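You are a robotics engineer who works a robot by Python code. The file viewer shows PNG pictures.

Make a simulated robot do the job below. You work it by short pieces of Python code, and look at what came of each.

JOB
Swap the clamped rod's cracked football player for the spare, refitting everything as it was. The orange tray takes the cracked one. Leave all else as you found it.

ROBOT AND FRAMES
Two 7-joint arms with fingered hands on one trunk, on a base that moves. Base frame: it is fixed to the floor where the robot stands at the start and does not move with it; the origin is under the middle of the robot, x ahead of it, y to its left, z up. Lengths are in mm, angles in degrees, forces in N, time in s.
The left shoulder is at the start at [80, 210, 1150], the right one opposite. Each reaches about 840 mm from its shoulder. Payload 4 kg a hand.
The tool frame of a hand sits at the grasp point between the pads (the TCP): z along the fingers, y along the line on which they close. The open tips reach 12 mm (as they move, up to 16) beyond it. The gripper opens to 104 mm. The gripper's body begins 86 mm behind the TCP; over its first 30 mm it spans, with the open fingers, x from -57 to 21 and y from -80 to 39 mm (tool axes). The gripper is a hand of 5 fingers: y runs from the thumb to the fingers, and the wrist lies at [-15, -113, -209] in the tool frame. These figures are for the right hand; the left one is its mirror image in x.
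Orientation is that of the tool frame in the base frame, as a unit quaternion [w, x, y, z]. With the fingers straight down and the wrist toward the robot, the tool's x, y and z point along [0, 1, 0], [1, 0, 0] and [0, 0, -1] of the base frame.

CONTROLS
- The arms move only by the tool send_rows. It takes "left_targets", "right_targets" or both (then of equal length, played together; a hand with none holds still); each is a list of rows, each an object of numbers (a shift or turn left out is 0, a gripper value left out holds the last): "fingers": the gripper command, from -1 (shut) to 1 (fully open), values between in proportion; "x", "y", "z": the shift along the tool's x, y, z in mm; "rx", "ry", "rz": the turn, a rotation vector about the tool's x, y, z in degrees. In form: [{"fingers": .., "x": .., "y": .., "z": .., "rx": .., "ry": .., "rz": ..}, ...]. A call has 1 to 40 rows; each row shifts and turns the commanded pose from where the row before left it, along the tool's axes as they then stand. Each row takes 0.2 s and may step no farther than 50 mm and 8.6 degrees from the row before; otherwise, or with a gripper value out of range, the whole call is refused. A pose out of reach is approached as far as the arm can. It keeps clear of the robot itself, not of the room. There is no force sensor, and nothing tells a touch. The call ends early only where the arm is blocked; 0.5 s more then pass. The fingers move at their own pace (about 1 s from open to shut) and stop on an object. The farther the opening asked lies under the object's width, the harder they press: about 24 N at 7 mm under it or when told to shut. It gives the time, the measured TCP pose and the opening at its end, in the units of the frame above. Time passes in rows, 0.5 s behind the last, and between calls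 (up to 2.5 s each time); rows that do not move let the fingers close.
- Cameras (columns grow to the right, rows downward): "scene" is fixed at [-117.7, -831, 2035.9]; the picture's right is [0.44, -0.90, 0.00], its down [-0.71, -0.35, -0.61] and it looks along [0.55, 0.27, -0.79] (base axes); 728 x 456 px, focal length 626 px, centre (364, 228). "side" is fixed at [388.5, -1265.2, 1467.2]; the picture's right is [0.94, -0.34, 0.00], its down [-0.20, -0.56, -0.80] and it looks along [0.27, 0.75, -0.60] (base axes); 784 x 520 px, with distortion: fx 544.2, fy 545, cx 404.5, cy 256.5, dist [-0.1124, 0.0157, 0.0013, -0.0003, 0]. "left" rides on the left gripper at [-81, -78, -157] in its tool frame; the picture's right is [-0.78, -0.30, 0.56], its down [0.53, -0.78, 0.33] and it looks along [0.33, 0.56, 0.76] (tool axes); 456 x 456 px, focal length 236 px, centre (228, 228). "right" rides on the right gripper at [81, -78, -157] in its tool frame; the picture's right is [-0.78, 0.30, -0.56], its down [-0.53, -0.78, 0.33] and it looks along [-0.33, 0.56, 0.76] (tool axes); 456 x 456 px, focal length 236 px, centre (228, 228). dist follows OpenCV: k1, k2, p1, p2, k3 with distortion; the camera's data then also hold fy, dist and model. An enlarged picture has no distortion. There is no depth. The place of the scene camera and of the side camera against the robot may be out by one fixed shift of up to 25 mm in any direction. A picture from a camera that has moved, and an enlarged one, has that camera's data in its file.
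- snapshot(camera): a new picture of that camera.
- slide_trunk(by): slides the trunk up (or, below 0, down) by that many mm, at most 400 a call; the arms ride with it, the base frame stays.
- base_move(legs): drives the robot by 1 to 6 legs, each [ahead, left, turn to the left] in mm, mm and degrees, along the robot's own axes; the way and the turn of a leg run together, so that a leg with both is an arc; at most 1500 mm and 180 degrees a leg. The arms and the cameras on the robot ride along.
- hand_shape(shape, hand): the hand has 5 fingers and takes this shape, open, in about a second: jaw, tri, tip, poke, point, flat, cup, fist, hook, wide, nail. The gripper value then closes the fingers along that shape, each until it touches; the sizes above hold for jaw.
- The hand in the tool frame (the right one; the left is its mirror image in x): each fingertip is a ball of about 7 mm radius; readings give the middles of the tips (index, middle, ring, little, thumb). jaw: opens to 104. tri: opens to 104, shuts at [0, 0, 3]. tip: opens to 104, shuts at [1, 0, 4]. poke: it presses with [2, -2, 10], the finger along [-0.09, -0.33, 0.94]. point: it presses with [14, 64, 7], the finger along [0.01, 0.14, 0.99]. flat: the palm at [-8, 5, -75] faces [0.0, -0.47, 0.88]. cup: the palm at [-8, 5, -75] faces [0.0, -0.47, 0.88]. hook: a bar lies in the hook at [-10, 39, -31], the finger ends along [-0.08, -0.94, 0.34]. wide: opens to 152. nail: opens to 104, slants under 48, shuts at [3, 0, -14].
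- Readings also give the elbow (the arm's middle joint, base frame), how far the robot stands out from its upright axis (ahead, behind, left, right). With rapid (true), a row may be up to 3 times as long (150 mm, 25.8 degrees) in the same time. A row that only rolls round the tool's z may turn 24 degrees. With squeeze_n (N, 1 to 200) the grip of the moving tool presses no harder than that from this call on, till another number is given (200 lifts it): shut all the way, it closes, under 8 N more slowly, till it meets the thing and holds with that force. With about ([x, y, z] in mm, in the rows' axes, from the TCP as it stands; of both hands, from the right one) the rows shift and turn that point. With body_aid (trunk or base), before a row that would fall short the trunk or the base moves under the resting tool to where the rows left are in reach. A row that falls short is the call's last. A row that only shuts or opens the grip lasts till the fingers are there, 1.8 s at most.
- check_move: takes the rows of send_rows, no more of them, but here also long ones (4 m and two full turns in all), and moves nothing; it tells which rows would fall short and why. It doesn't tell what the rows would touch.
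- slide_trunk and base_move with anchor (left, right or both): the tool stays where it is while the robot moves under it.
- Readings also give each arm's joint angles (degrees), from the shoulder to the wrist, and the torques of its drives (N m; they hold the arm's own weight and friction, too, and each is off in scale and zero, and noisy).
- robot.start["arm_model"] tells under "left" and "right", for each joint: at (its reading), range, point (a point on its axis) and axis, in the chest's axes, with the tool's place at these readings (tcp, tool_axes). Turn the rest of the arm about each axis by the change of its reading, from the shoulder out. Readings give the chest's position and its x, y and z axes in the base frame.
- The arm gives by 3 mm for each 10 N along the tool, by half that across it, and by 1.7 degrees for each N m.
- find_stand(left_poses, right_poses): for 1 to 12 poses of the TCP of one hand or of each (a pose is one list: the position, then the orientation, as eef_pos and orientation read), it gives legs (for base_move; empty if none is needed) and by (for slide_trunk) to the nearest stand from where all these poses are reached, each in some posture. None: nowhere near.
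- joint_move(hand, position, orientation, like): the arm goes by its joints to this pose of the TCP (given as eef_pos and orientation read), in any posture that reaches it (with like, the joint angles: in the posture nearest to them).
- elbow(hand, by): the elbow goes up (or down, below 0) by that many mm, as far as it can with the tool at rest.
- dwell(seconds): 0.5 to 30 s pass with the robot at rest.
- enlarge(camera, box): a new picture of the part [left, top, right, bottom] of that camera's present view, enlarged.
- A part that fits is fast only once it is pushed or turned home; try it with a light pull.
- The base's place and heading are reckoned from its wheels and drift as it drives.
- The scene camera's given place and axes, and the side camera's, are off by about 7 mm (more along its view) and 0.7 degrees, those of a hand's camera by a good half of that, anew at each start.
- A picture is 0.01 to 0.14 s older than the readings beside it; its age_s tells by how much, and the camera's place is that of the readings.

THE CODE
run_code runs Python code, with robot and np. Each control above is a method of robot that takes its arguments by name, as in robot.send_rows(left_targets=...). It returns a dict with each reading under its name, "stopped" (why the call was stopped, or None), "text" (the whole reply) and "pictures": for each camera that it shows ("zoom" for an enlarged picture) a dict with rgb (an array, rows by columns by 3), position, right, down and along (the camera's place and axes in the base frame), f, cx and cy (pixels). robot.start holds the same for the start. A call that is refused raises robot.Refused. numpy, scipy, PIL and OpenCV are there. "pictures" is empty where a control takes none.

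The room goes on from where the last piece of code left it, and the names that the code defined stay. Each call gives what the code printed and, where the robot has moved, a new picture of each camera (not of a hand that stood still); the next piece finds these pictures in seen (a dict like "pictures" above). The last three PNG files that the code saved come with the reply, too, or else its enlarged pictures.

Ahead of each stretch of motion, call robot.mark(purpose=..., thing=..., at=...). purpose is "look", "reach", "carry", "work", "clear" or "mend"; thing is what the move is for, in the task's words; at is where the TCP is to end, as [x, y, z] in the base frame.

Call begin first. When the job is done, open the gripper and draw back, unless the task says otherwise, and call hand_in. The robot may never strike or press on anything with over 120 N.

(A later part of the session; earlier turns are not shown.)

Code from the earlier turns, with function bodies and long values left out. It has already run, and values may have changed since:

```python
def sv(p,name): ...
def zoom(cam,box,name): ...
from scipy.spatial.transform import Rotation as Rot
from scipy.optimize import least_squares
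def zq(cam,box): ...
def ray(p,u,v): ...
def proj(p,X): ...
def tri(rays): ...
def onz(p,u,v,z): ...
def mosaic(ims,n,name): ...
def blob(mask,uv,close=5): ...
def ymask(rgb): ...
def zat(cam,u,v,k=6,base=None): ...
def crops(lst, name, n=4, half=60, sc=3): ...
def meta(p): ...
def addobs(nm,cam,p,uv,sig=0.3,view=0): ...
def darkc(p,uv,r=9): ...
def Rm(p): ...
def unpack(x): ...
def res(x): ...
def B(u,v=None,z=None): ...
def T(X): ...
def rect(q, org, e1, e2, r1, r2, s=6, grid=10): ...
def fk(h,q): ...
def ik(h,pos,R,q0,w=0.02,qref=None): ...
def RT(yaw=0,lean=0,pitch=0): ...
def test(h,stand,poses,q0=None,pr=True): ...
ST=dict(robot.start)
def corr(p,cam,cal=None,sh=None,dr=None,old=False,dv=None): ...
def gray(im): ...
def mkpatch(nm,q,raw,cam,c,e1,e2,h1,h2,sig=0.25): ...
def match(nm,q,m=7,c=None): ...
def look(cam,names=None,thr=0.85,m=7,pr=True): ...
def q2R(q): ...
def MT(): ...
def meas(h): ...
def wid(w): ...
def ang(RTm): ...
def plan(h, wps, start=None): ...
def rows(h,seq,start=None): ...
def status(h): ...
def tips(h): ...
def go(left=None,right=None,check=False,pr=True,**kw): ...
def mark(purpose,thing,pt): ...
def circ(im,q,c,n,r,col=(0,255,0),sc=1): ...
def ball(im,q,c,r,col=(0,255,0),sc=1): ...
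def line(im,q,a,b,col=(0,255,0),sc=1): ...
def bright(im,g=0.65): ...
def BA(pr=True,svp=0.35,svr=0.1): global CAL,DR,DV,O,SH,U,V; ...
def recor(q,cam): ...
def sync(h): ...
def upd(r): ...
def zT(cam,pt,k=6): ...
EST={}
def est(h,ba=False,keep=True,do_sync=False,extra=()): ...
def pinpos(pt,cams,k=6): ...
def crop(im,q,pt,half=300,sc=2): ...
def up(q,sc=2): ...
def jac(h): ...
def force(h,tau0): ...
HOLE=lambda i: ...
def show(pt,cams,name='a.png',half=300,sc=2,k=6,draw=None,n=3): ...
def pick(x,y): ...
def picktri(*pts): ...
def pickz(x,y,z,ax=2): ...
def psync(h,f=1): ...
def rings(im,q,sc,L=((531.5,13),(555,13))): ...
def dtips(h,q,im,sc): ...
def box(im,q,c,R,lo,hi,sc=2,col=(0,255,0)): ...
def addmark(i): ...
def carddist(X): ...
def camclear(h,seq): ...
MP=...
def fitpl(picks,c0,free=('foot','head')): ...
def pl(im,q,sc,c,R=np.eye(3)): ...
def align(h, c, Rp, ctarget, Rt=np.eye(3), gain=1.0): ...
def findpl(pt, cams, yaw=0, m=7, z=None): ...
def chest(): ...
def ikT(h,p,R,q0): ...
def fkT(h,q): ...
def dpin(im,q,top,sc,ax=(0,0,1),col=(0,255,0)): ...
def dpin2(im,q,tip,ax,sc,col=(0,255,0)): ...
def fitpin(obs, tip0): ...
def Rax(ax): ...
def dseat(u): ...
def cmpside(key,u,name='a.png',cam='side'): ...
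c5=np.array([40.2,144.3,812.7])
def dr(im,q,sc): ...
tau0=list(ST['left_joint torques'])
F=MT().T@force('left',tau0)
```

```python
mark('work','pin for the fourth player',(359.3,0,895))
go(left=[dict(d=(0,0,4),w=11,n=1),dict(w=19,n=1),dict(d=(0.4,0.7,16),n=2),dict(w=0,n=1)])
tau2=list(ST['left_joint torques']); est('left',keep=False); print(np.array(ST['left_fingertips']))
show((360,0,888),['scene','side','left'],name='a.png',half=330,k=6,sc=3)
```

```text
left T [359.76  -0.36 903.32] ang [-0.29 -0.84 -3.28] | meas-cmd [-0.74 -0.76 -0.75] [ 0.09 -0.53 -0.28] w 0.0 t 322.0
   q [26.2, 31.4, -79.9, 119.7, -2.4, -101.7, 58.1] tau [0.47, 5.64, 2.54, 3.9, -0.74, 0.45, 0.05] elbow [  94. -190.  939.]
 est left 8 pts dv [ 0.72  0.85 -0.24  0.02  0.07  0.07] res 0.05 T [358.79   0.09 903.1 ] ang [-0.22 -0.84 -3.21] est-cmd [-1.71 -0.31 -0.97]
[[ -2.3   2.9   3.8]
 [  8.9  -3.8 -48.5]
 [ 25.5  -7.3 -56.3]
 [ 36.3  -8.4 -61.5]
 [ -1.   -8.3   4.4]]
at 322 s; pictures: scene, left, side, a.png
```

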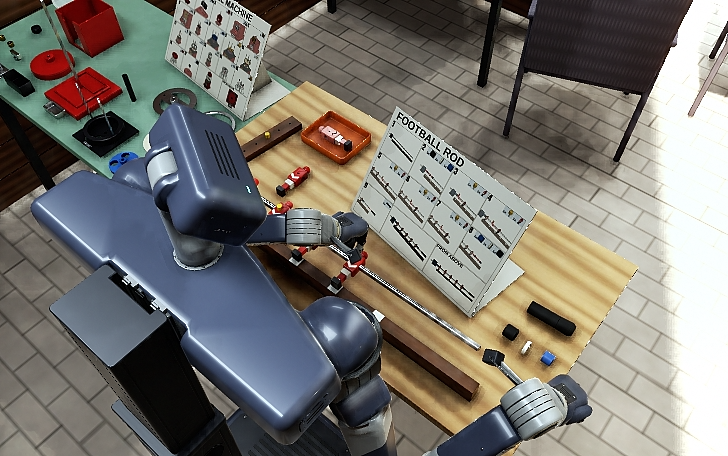

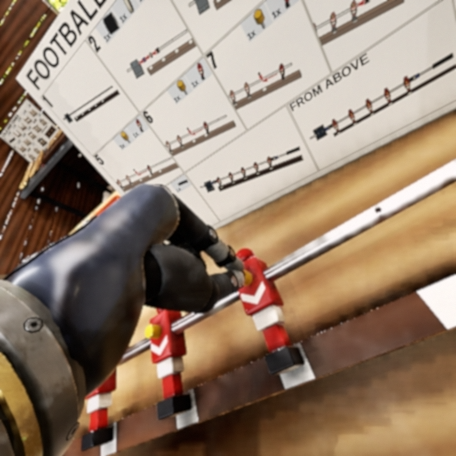

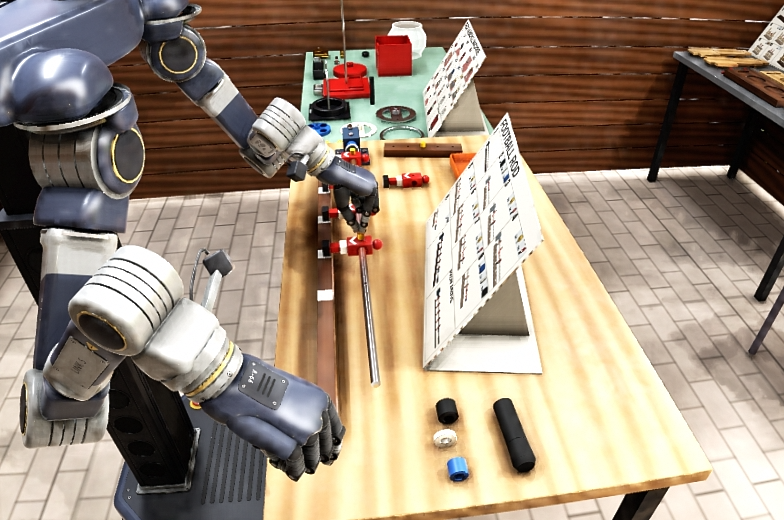

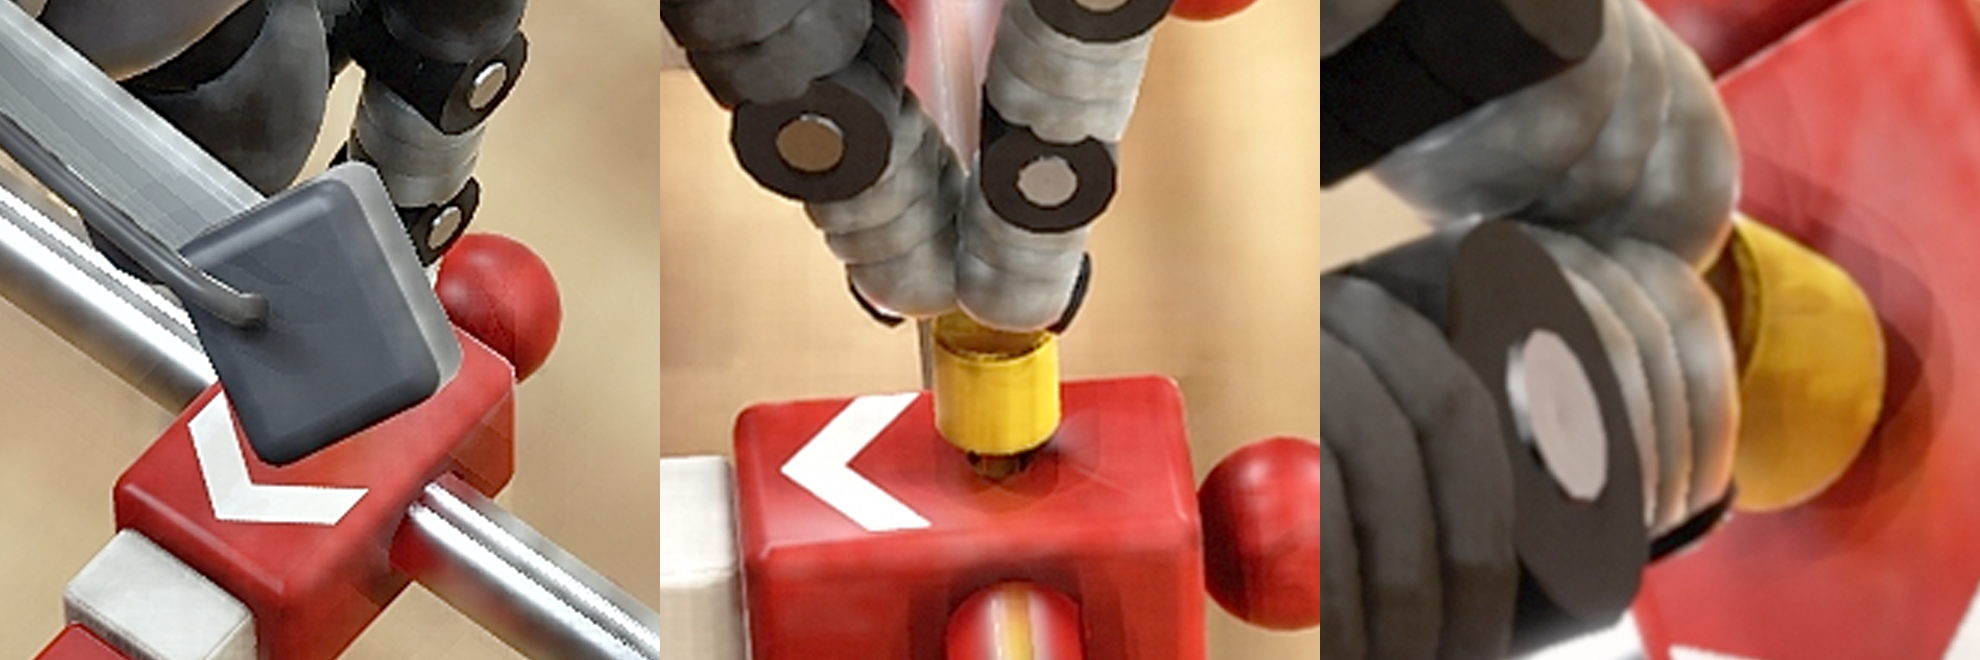

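```python
go(left=[dict(d=(0,2.8,-2),n=1),dict(d=(0,0,-12),n=5)])
print('F',MT().T@force('left',tau2))
est('left',keep=False); print(np.array(ST['left_fingertips']))
cmpside('p4',360)
```

```text
left T [358.85   0.46 893.62] ang [-0.38 -0.8  -3.6 ] | meas-cmd [-1.65 -2.74  3.55] [ 0.42 -0.49 -0.37] w 0.0 t 323.9
   q [28.3, 30.0, -81.7, 118.6, -3.6, -99.0, 57.5] tau [1.18, 3.33, 1.19, 0.03, -0.16, -0.45, -0.11] elbow [  95. -199.  938.]
F [ -2.06  -1.37 -12.46]
 est left 8 pts dv [-0.13  0.98 -0.65  0.01  0.    0.13] res 0.07 T [357.97   0.05 892.97] ang [-0.25 -0.79 -3.6 ] est-cmd [-2.53 -3.14  2.9 ]
[[ -2.3   2.5   4. ]
 [  8.8  -3.5 -57.1]
 [ 25.1  -5.3 -64.1]
 [ 36.8  -6.  -69.1]
 [  2.6  -6.2   3. ]]
at 324 s; pictures: scene, left, side, a.png
```

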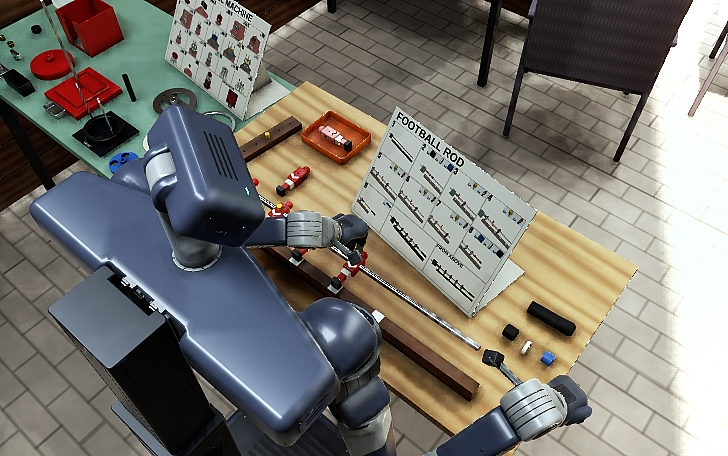

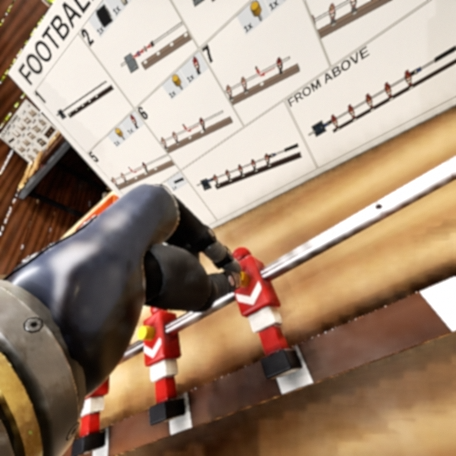

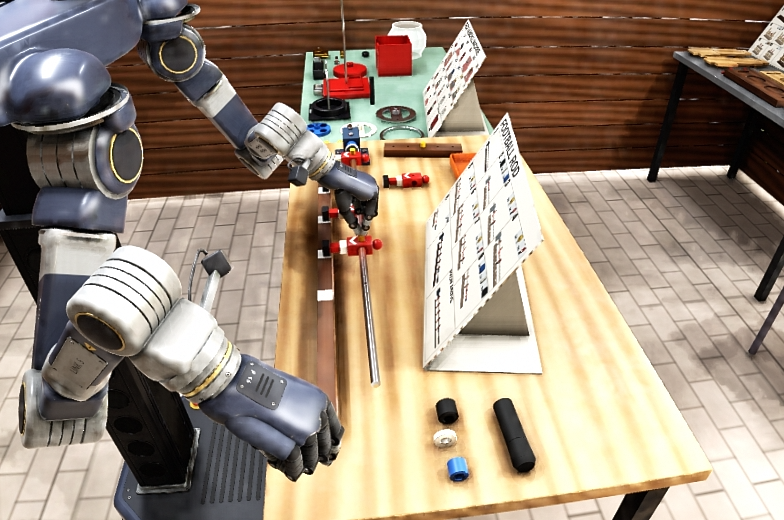

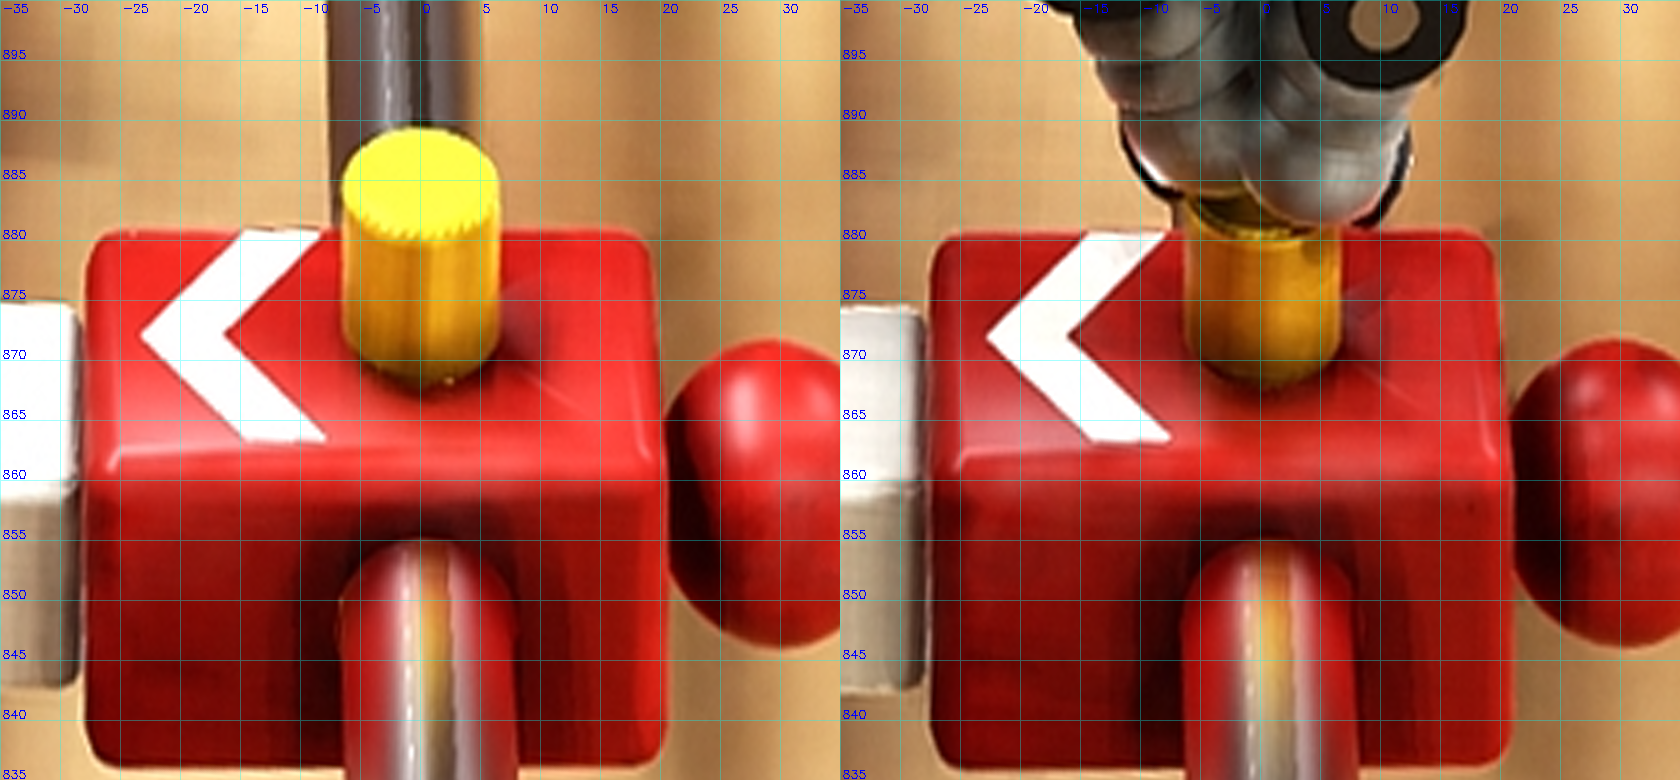

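```python
go(left=[dict(d=(0,-0.8,8.5),w=6,n=1),dict(d=(0.2,-1.7,0),w=20,n=1),dict(d=(0,0,-13.8),n=2),dict(w=0,n=1),dict(n=2)],squeeze_n=7)
tau3=list(ST['left_joint torques'])
go(left=[dict(d=(0,0,2.2),n=2)])
print('F',MT().T@force('left',tau3)); est('left',keep=False)
cmpside('p4',360)
o5=findpl(c5,['scene','side'])
```

```text
left T [359.25   0.96 885.62] ang [-0.22 -0.76 -3.35] | meas-cmd [-1.45  0.26  0.85] [ 0.17 -0.44 -0.21] w 7.6 t 326.8
   q [30.3, 29.1, -84.3, 118.0, -4.5, -97.6, 58.1] tau [0.33, 4.48, 1.74, 3.48, -0.51, 0.15, -0.01] elbow [  90. -206.  937.]
left T [359.6    1.24 886.02] ang [-0.37 -0.61 -3.17] | meas-cmd [-1.11  0.55 -0.95] [-0.01 -0.3  -0.36] w 7.2 t 327.5
   q [29.8, 29.3, -83.9, 118.0, -4.4, -97.9, 58.1] tau [0.46, 5.28, 2.06, 5.57, -0.92, 0.73, 0.09] elbow [  91. -201.  937.]
F [0.45 0.92 6.01]
 est left 7 pts dv [ 0.07 -0.12 -0.33  0.03  0.01 -0.02] res 0.06 T [359.68   1.34 885.7 ] ang [-0.39 -0.59 -3.15] est-cmd [-1.03  0.64 -1.27]
  scene 0.99 [ 40.26 144.23 812.7 ]
  side 0.96 [ 40.03 144.43 812.7 ]
  tri [ 40.21 144.33 812.72] [0.1 0.1]
at 328 s; pictures: scene, left, side, a.png
```

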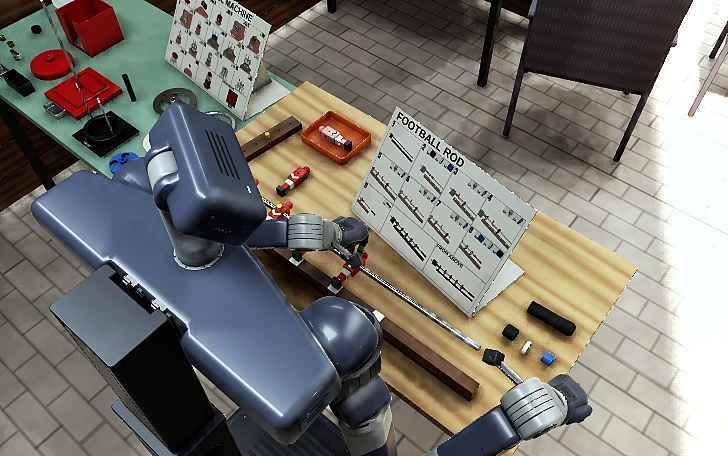

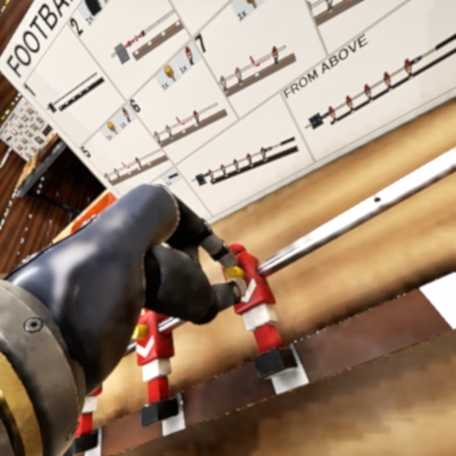

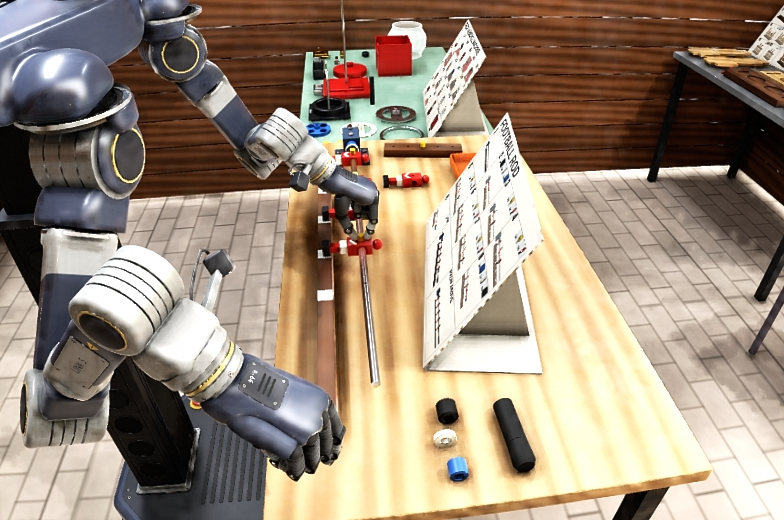

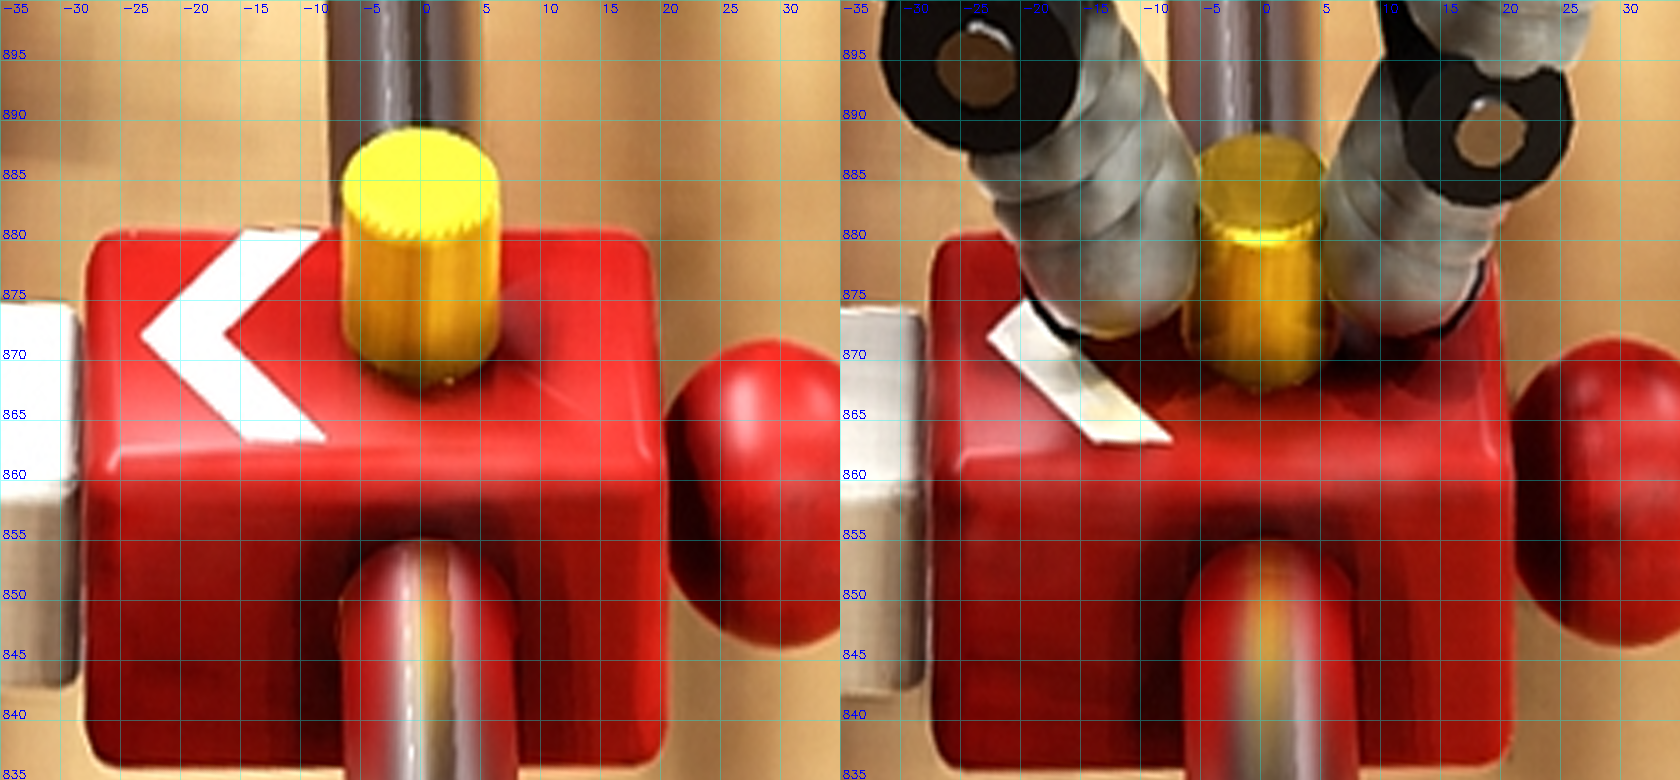

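```python
g5=c5+[0,-18.0,5.5]
mark('clear','pin for the fourth player',(360,0,905))
go(left=[dict(d=(0,0,-1.2),w=12,n=1),dict(w=22,n=1)],pr=False)
mark('reach','player for the fifth place',g5)
wp=[dict(d=(0,0,22),n=1),dict(p=(338,6,920),R=RT(-8),n=2),dict(p=(190,50,915),R=RT(-45),w=34,n=5),dict(p=(52,117,885),R=RT(-82),w=46,n=5),dict(p=(40.0,125.1,862),R=RT(-90),n=2),dict(p=(40.0,125.1,841),n=2)]
print(camclear('left',plan('left',wp)))
go(left=wp,check=True)
go(left=wp)
est('left',keep=False,extra=['hole4','hole5'])
findpl(c5,['scene','left'])
show((40,125,822),['scene','side','left'],name='a.png',half=330,k=5,sc=2,draw=lambda im,q,sc:(dtips('left',q,im,sc),pl(im,q,sc,c5)))
```

```text
[140. 140. 140. 135. 130. 126. 122. 119. 112. 111. 116. 125. 139. 139. 140. 137. 134.]
17 rows every row is in reach
left fingertips at the last pose, as now bent (base frame): [[797.0, -187.0, 835.0], [810.0, -166.0, 889.0], [827.0, -168.0, 896.0], [838.0, -170.0, 902.0], [806.0, -150.0, 836.0]]
left T [ 39.71 125.21 837.22] ang [-89.89   0.06  -0.57] | meas-cmd [-0.29  0.11 -3.78] [ 0.06 -0.57  0.11] w 44.2 t 333.4
   q [48.6, 63.2, -62.6, 41.4, 89.4, -94.2, -102.2] tau [0.84, 13.83, 3.05, 3.22, 0.66, -0.2, 0.08] elbow [ -28. -157. 1057.]
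 est left 11 pts dv [ 1.52 -0.37  0.16 -0.05 -0.05 -0.  ] res 0.15 T [ 39.74 126.8  837.39] ang [-89.89   0.13  -0.6 ] est-cmd [-0.26  1.7  -3.61]
  scene 0.98 [ 40.25 144.23 812.7 ]
  left 0.98 [ 39.92 144.17 812.7 ]
  tri [ 40.07 144.35 812.43] [0.04 0.04]
at 333 s; pictures: scene, left, side, a.png
```

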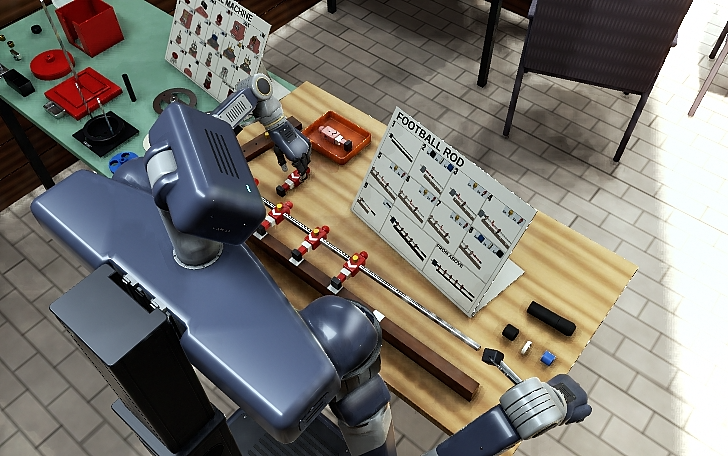

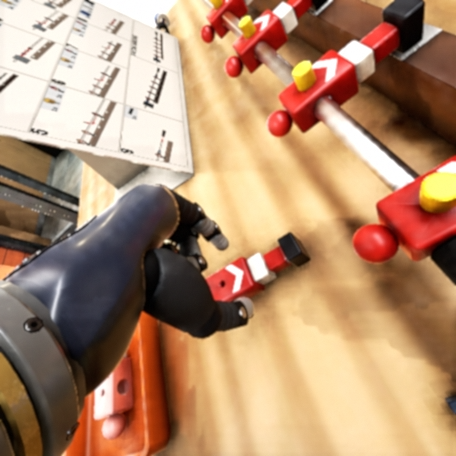

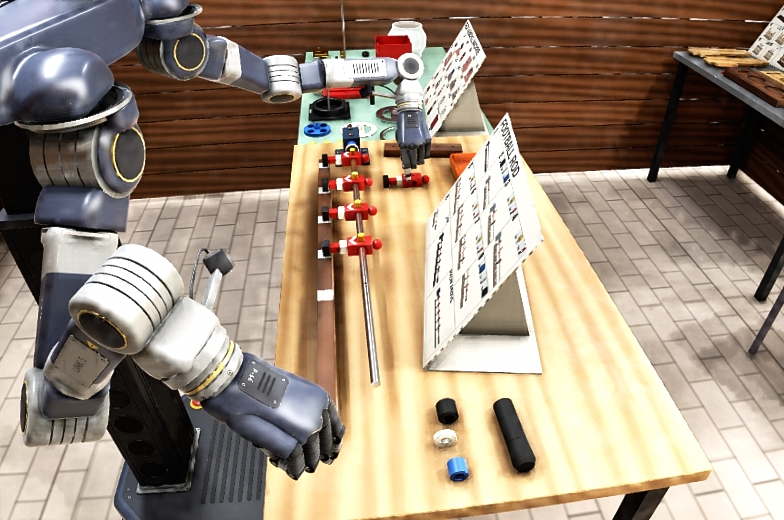

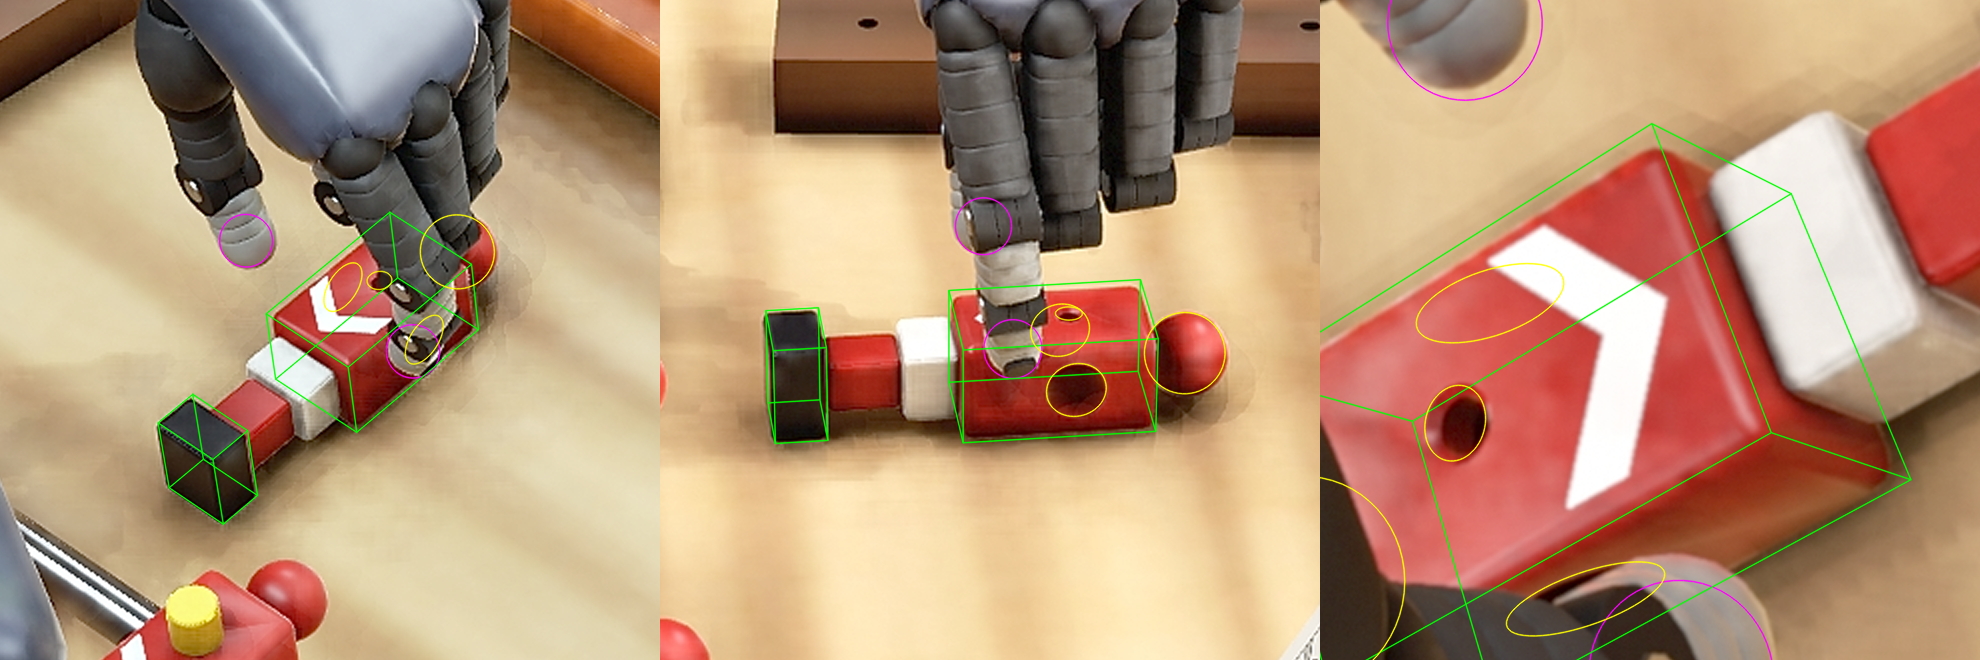

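```python
go(left=[dict(d=(0.5,-0.5,-19.5),w=40,n=3,e='o'),dict(w=0,n=1),dict(n=3)],squeeze_n=16)
pe,_=est('left',keep=False,extra=['hole4','hole5']); print(np.array(ST['left_fingertips']))
o=findpl(c5,['scene','left']); offP=pe-o['tri']; print(offP)
show((40,125,822),['scene','side','left'],name='a.png',half=330,k=5,sc=2,draw=lambda im,q,sc:(dtips('left',q,im,sc),pl(im,q,sc,o['tri'])))
```

```text
left T [ 39.98 126.71 818.52] ang [-89.89   0.06  -0.57] | meas-cmd [-0.52  2.11 -2.98] [ 0.06 -0.57  0.11] w 24.0 t 336.4
   q [47.4, 61.9, -62.6, 38.5, 88.5, -92.6, -104.8] tau [0.65, 14.49, 3.31, 3.11, 0.74, -0.22, 0.05] elbow [ -23. -158. 1049.]
 est left 11 pts dv [ 1.09  0.28 -1.36  0.05 -0.08  0.  ] res 0.16 T [ 39.44 127.73 817.21] ang [-89.88   0.13  -0.5 ] est-cmd [-1.06  3.13 -4.29]
[[  0.   18.8   3.1]
 [  9.4  -3.7 -56.9]
 [ 25.1  -5.6 -64.2]
 [ 35.4  -6.4 -70.4]
 [  0.5 -19.9   3.2]]
  scene 0.86 [ 40.29 143.96 812.7 ]
  left 0.98 [ 40.18 144.   812.7 ]
  tri [ 40.22 144.04 812.61] [0.02 0.02]
[ -0.78 -16.31   4.6 ]
at 336 s; pictures: scene, left, side, a.png
```

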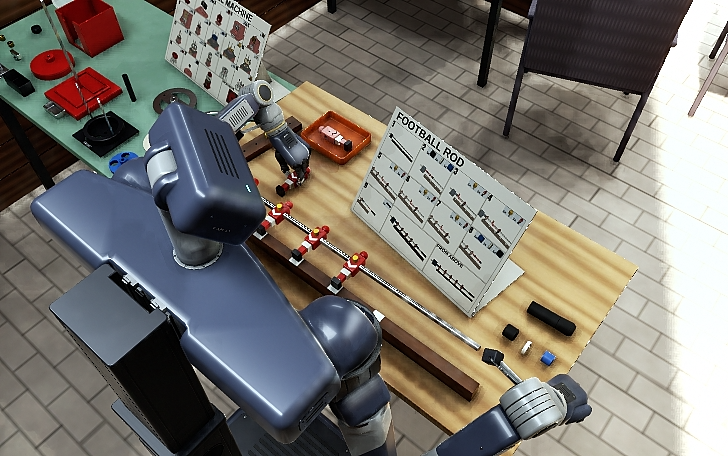

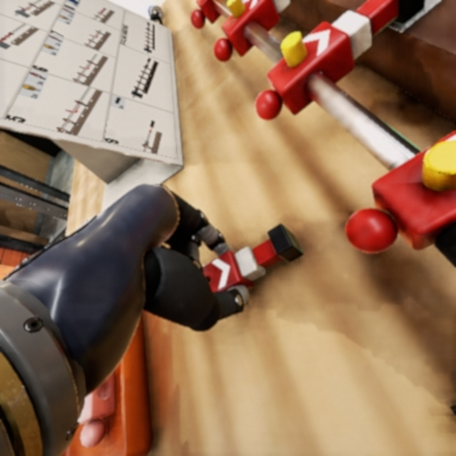

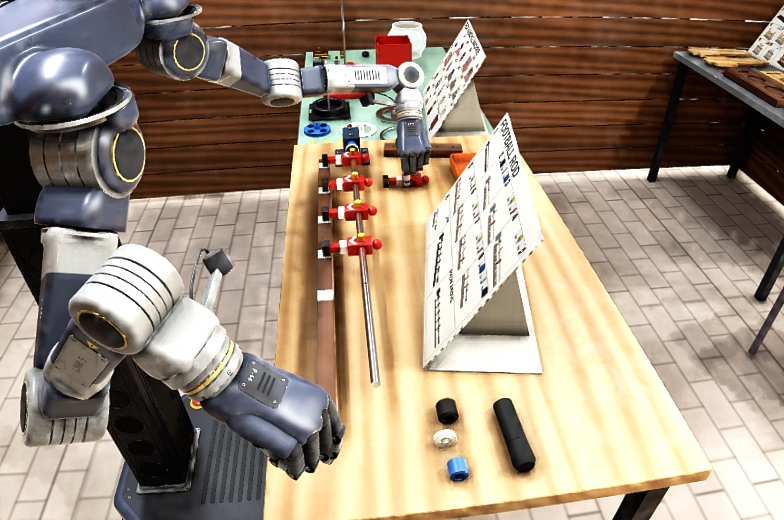

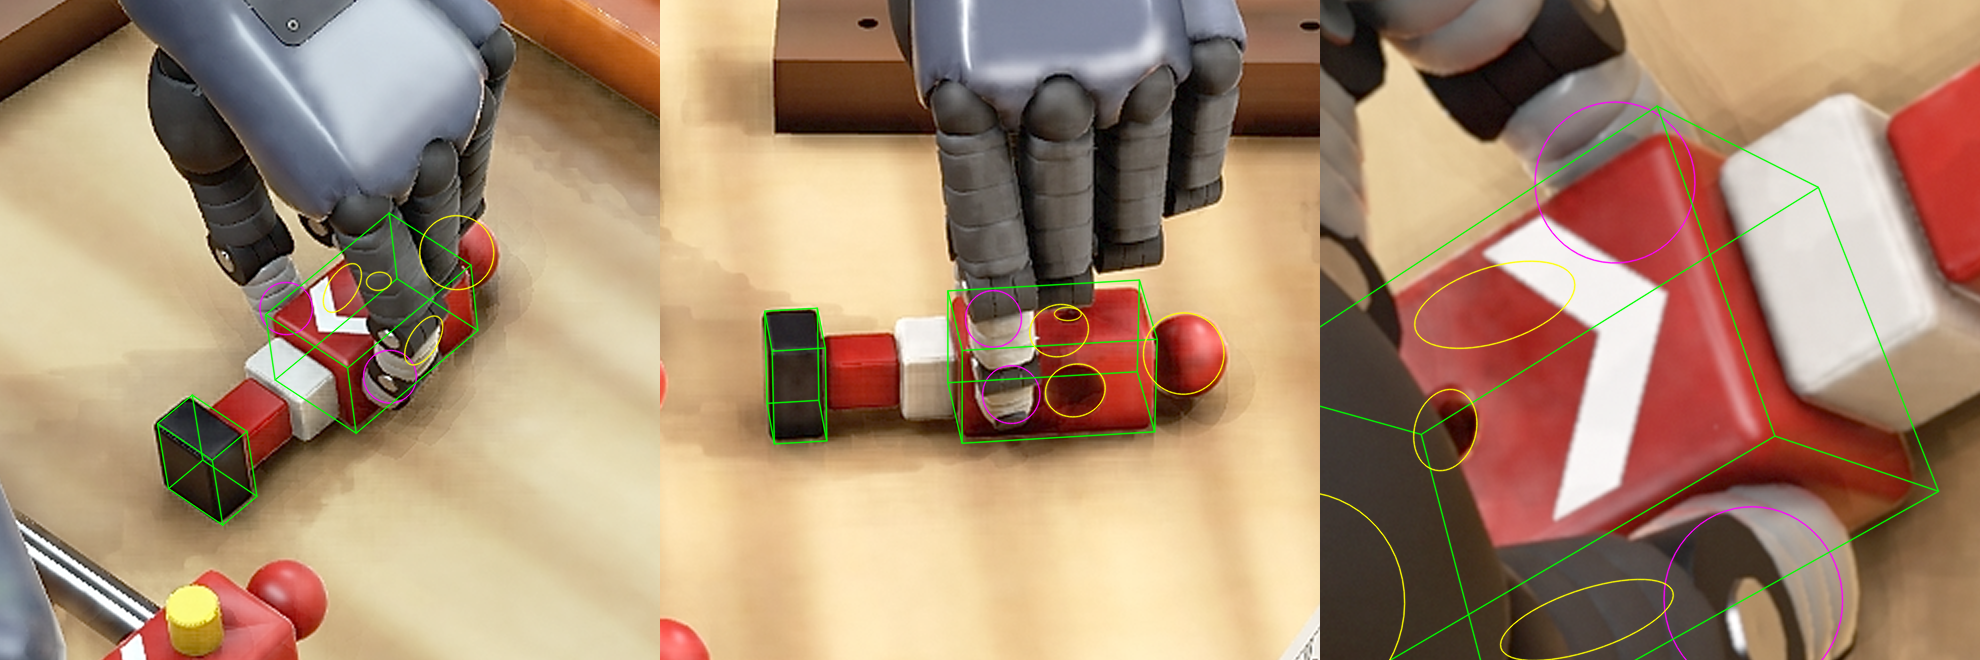

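```python
offP=np.array([-0.6,-16.7,5.0])
mark('carry','player for the fifth place',np.array([480,0.1,859.2])+offP)
wp=[dict(d=(0,0,12),n=2),dict(p=(45,119,880),n=2),dict(p=(70,90,918),n=2),dict(p=(135,35,928),n=2),dict(p=(220,-12,930),n=3),dict(p=(680,-17,926),n=11),dict(p=(718,-17,903),n=2),dict(p=(724,-16.3,869),n=3,e='o')]
print(camclear('left',plan('left',wp)))
go(left=wp)
EST['left']=meas('left'); cg=T(meas('left')[0])-offP; print(cg)
o=findpl(cg,['scene','left'])
show(cg+[0,-15,0],['scene','side'],name='a.png',half=480,k=4,sc=3,n=2,draw=lambda im,q,sc:pl(im,q,sc,cg))
```

```text
[131. 132. 137. 143. 145. 150. 150. 158. 164. 173. 183. 177. 171. 165. 160. 154. 148. 142. 137. 131. 130. 139. 142. 146. 142. 138. 137.]
left T [722.61 -18.59 869.92] ang [-90.24   0.05  -0.46] | meas-cmd [-1.39 -2.29  0.92] [ 0.05 -0.46 -0.24] w 23.2 t 342.7
   q [-33.1, 66.4, -64.2, 43.6, 69.1, -53.7, -23.0] tau [0.9, 15.49, 3.44, 3.79, 0.14, 0.7, 0.06] elbow [ 315.  -83. 1071.]
[723.21  -1.89 864.92]
  scene no match 0.42
  left 0.97 [722.93  -1.26 864.92]
at 343 s; pictures: scene, left, side, a.png
```

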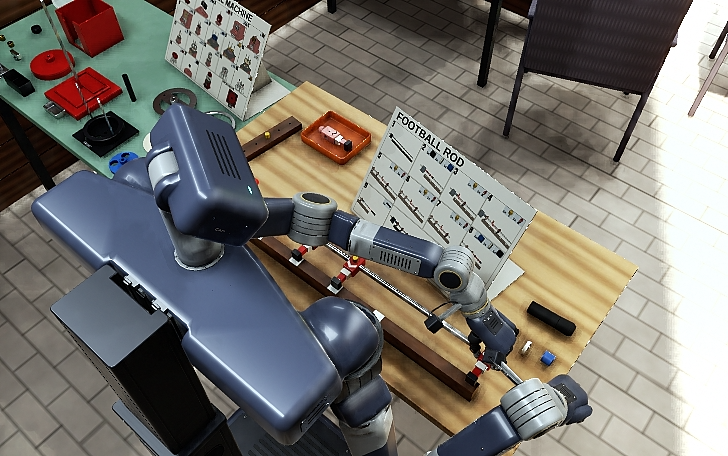

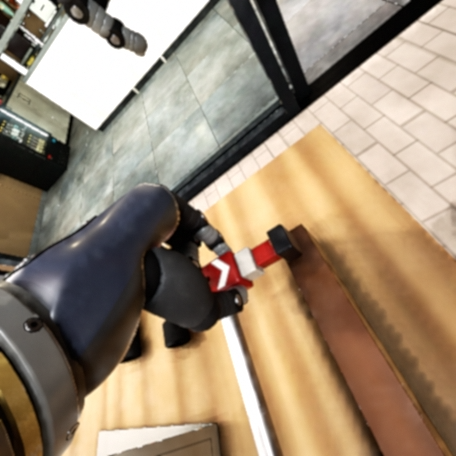

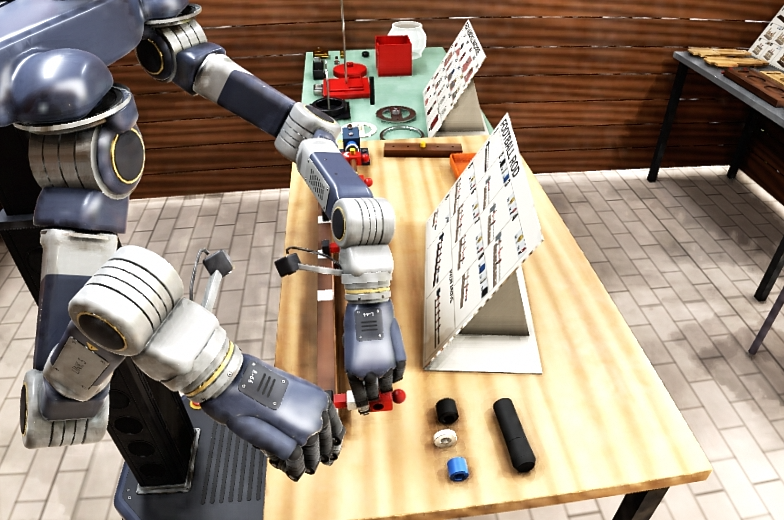

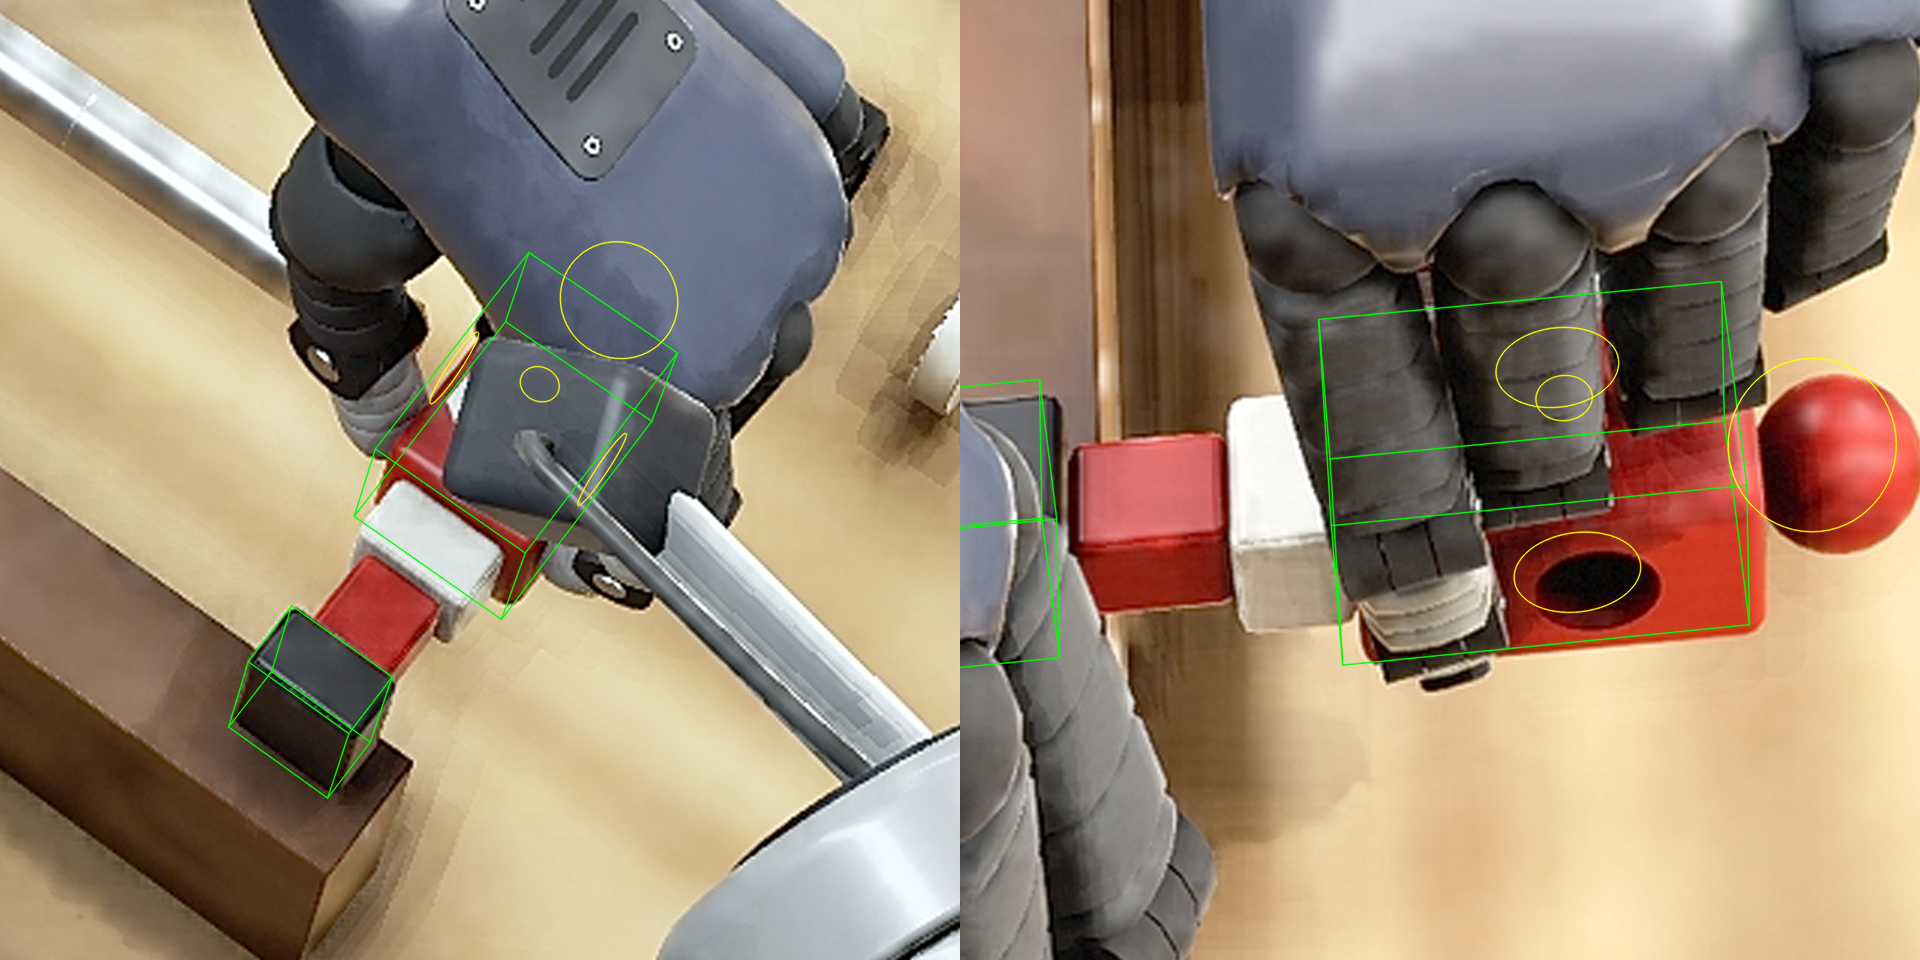

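```python
def fitpl0(picks,c0,sr=1.0):
    rs=[(n,pick(x,y)) for n,x,y in picks]
    def f(x):
        R=Rot.from_rotvec(np.radians(x[3:6])).as_matrix(); r=[]
        for n,(o,d) in rs:
            m=np.array(MP[n] if isinstance(n,str) else n,float); r+=list(np.cross(B(x[:3]+R@m)-o,d)/0.25)
        return np.concatenate([r,x[3:]/sr])
    s=least_squares(f,np.concatenate([c0,np.zeros(3)])); R=Rot.from_rotvec(np.radians(s.x[3:6])).as_matrix()
    print('centre',s.x[:3],'rot',s.x[3:],'res',np.round(np.linalg.norm(s.fun[:-3].reshape(-1,3),axis=1)*0.25,2)); return s.x[:3],R
cg,Rg=fitpl0([('bout',1598,591),('head',1841,463),('foot',324,671)],cg,0.7)
show(cg+[0,-15,0],['scene','side'],name='a.png',half=480,k=4,sc=3,n=2,draw=lambda im,q,sc:pl(im,q,sc,cg,Rg))
```

```text
centre [723.81   0.92 861.72] rot [ 0.81 -0.03 -0.53] res [0.41 0.52 0.14]
at 343 s; pictures: a.png
```

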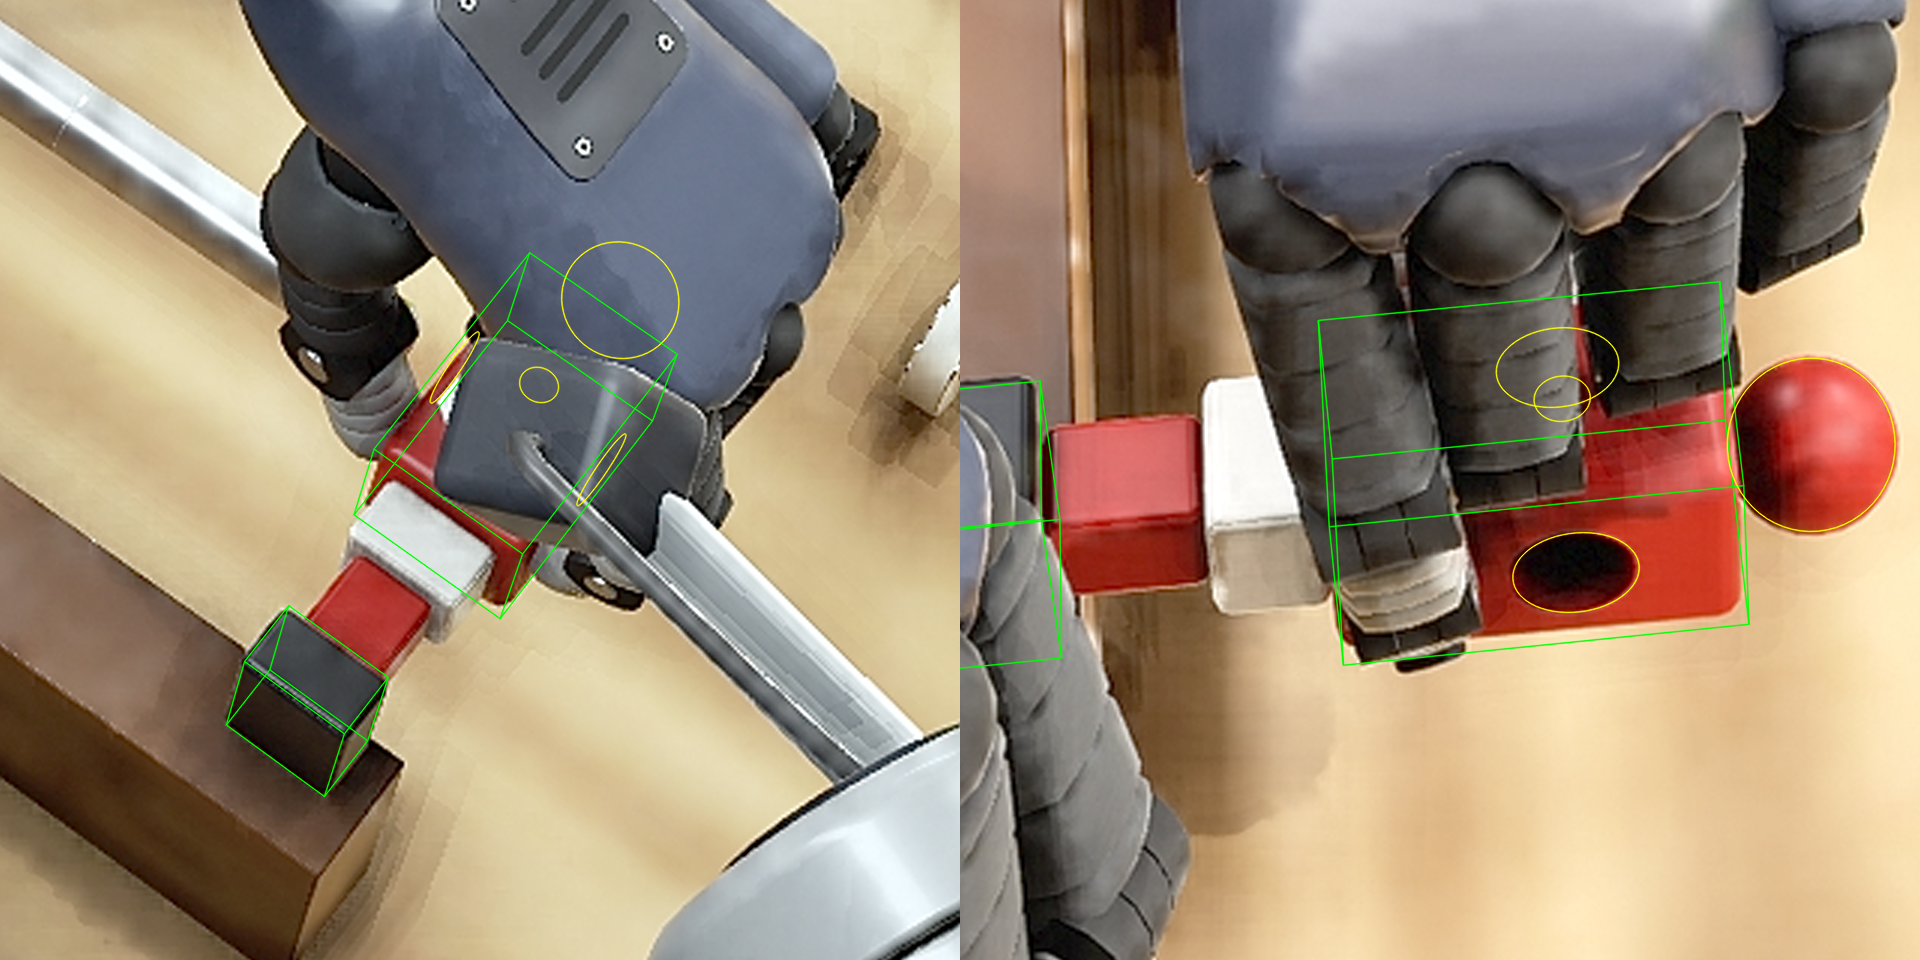

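```python
go(left=[dict(d=(-6.9,-0.6,-3.2),n=2)])
tau0=list(ST['left_joint torques'])
cg=np.array([717.5,0.1,859.6]); print(T(meas('left')[0])-offP)
show(cg+[0,-15,0],['scene','side'],name='a.png',half=480,k=4,sc=3,n=2,draw=lambda im,q,sc:pl(im,q,sc,cg))
```

```text
left T [717.15 -18.51 866.12] ang [-90.13   0.17  -0.44] | meas-cmd [ 0.05 -1.61  0.32] [ 0.17 -0.44 -0.13] w 23.2 t 343.5
   q [-31.6, 65.5, -64.6, 46.0, 68.3, -54.0, -22.2] tau [0.74, 15.36, 3.64, 3.83, 0.15, 0.73, 0.04] elbow [ 304.  -82. 1066.]
[717.75  -1.81 861.12]
at 343 s; pictures: scene, left, side, a.png
```

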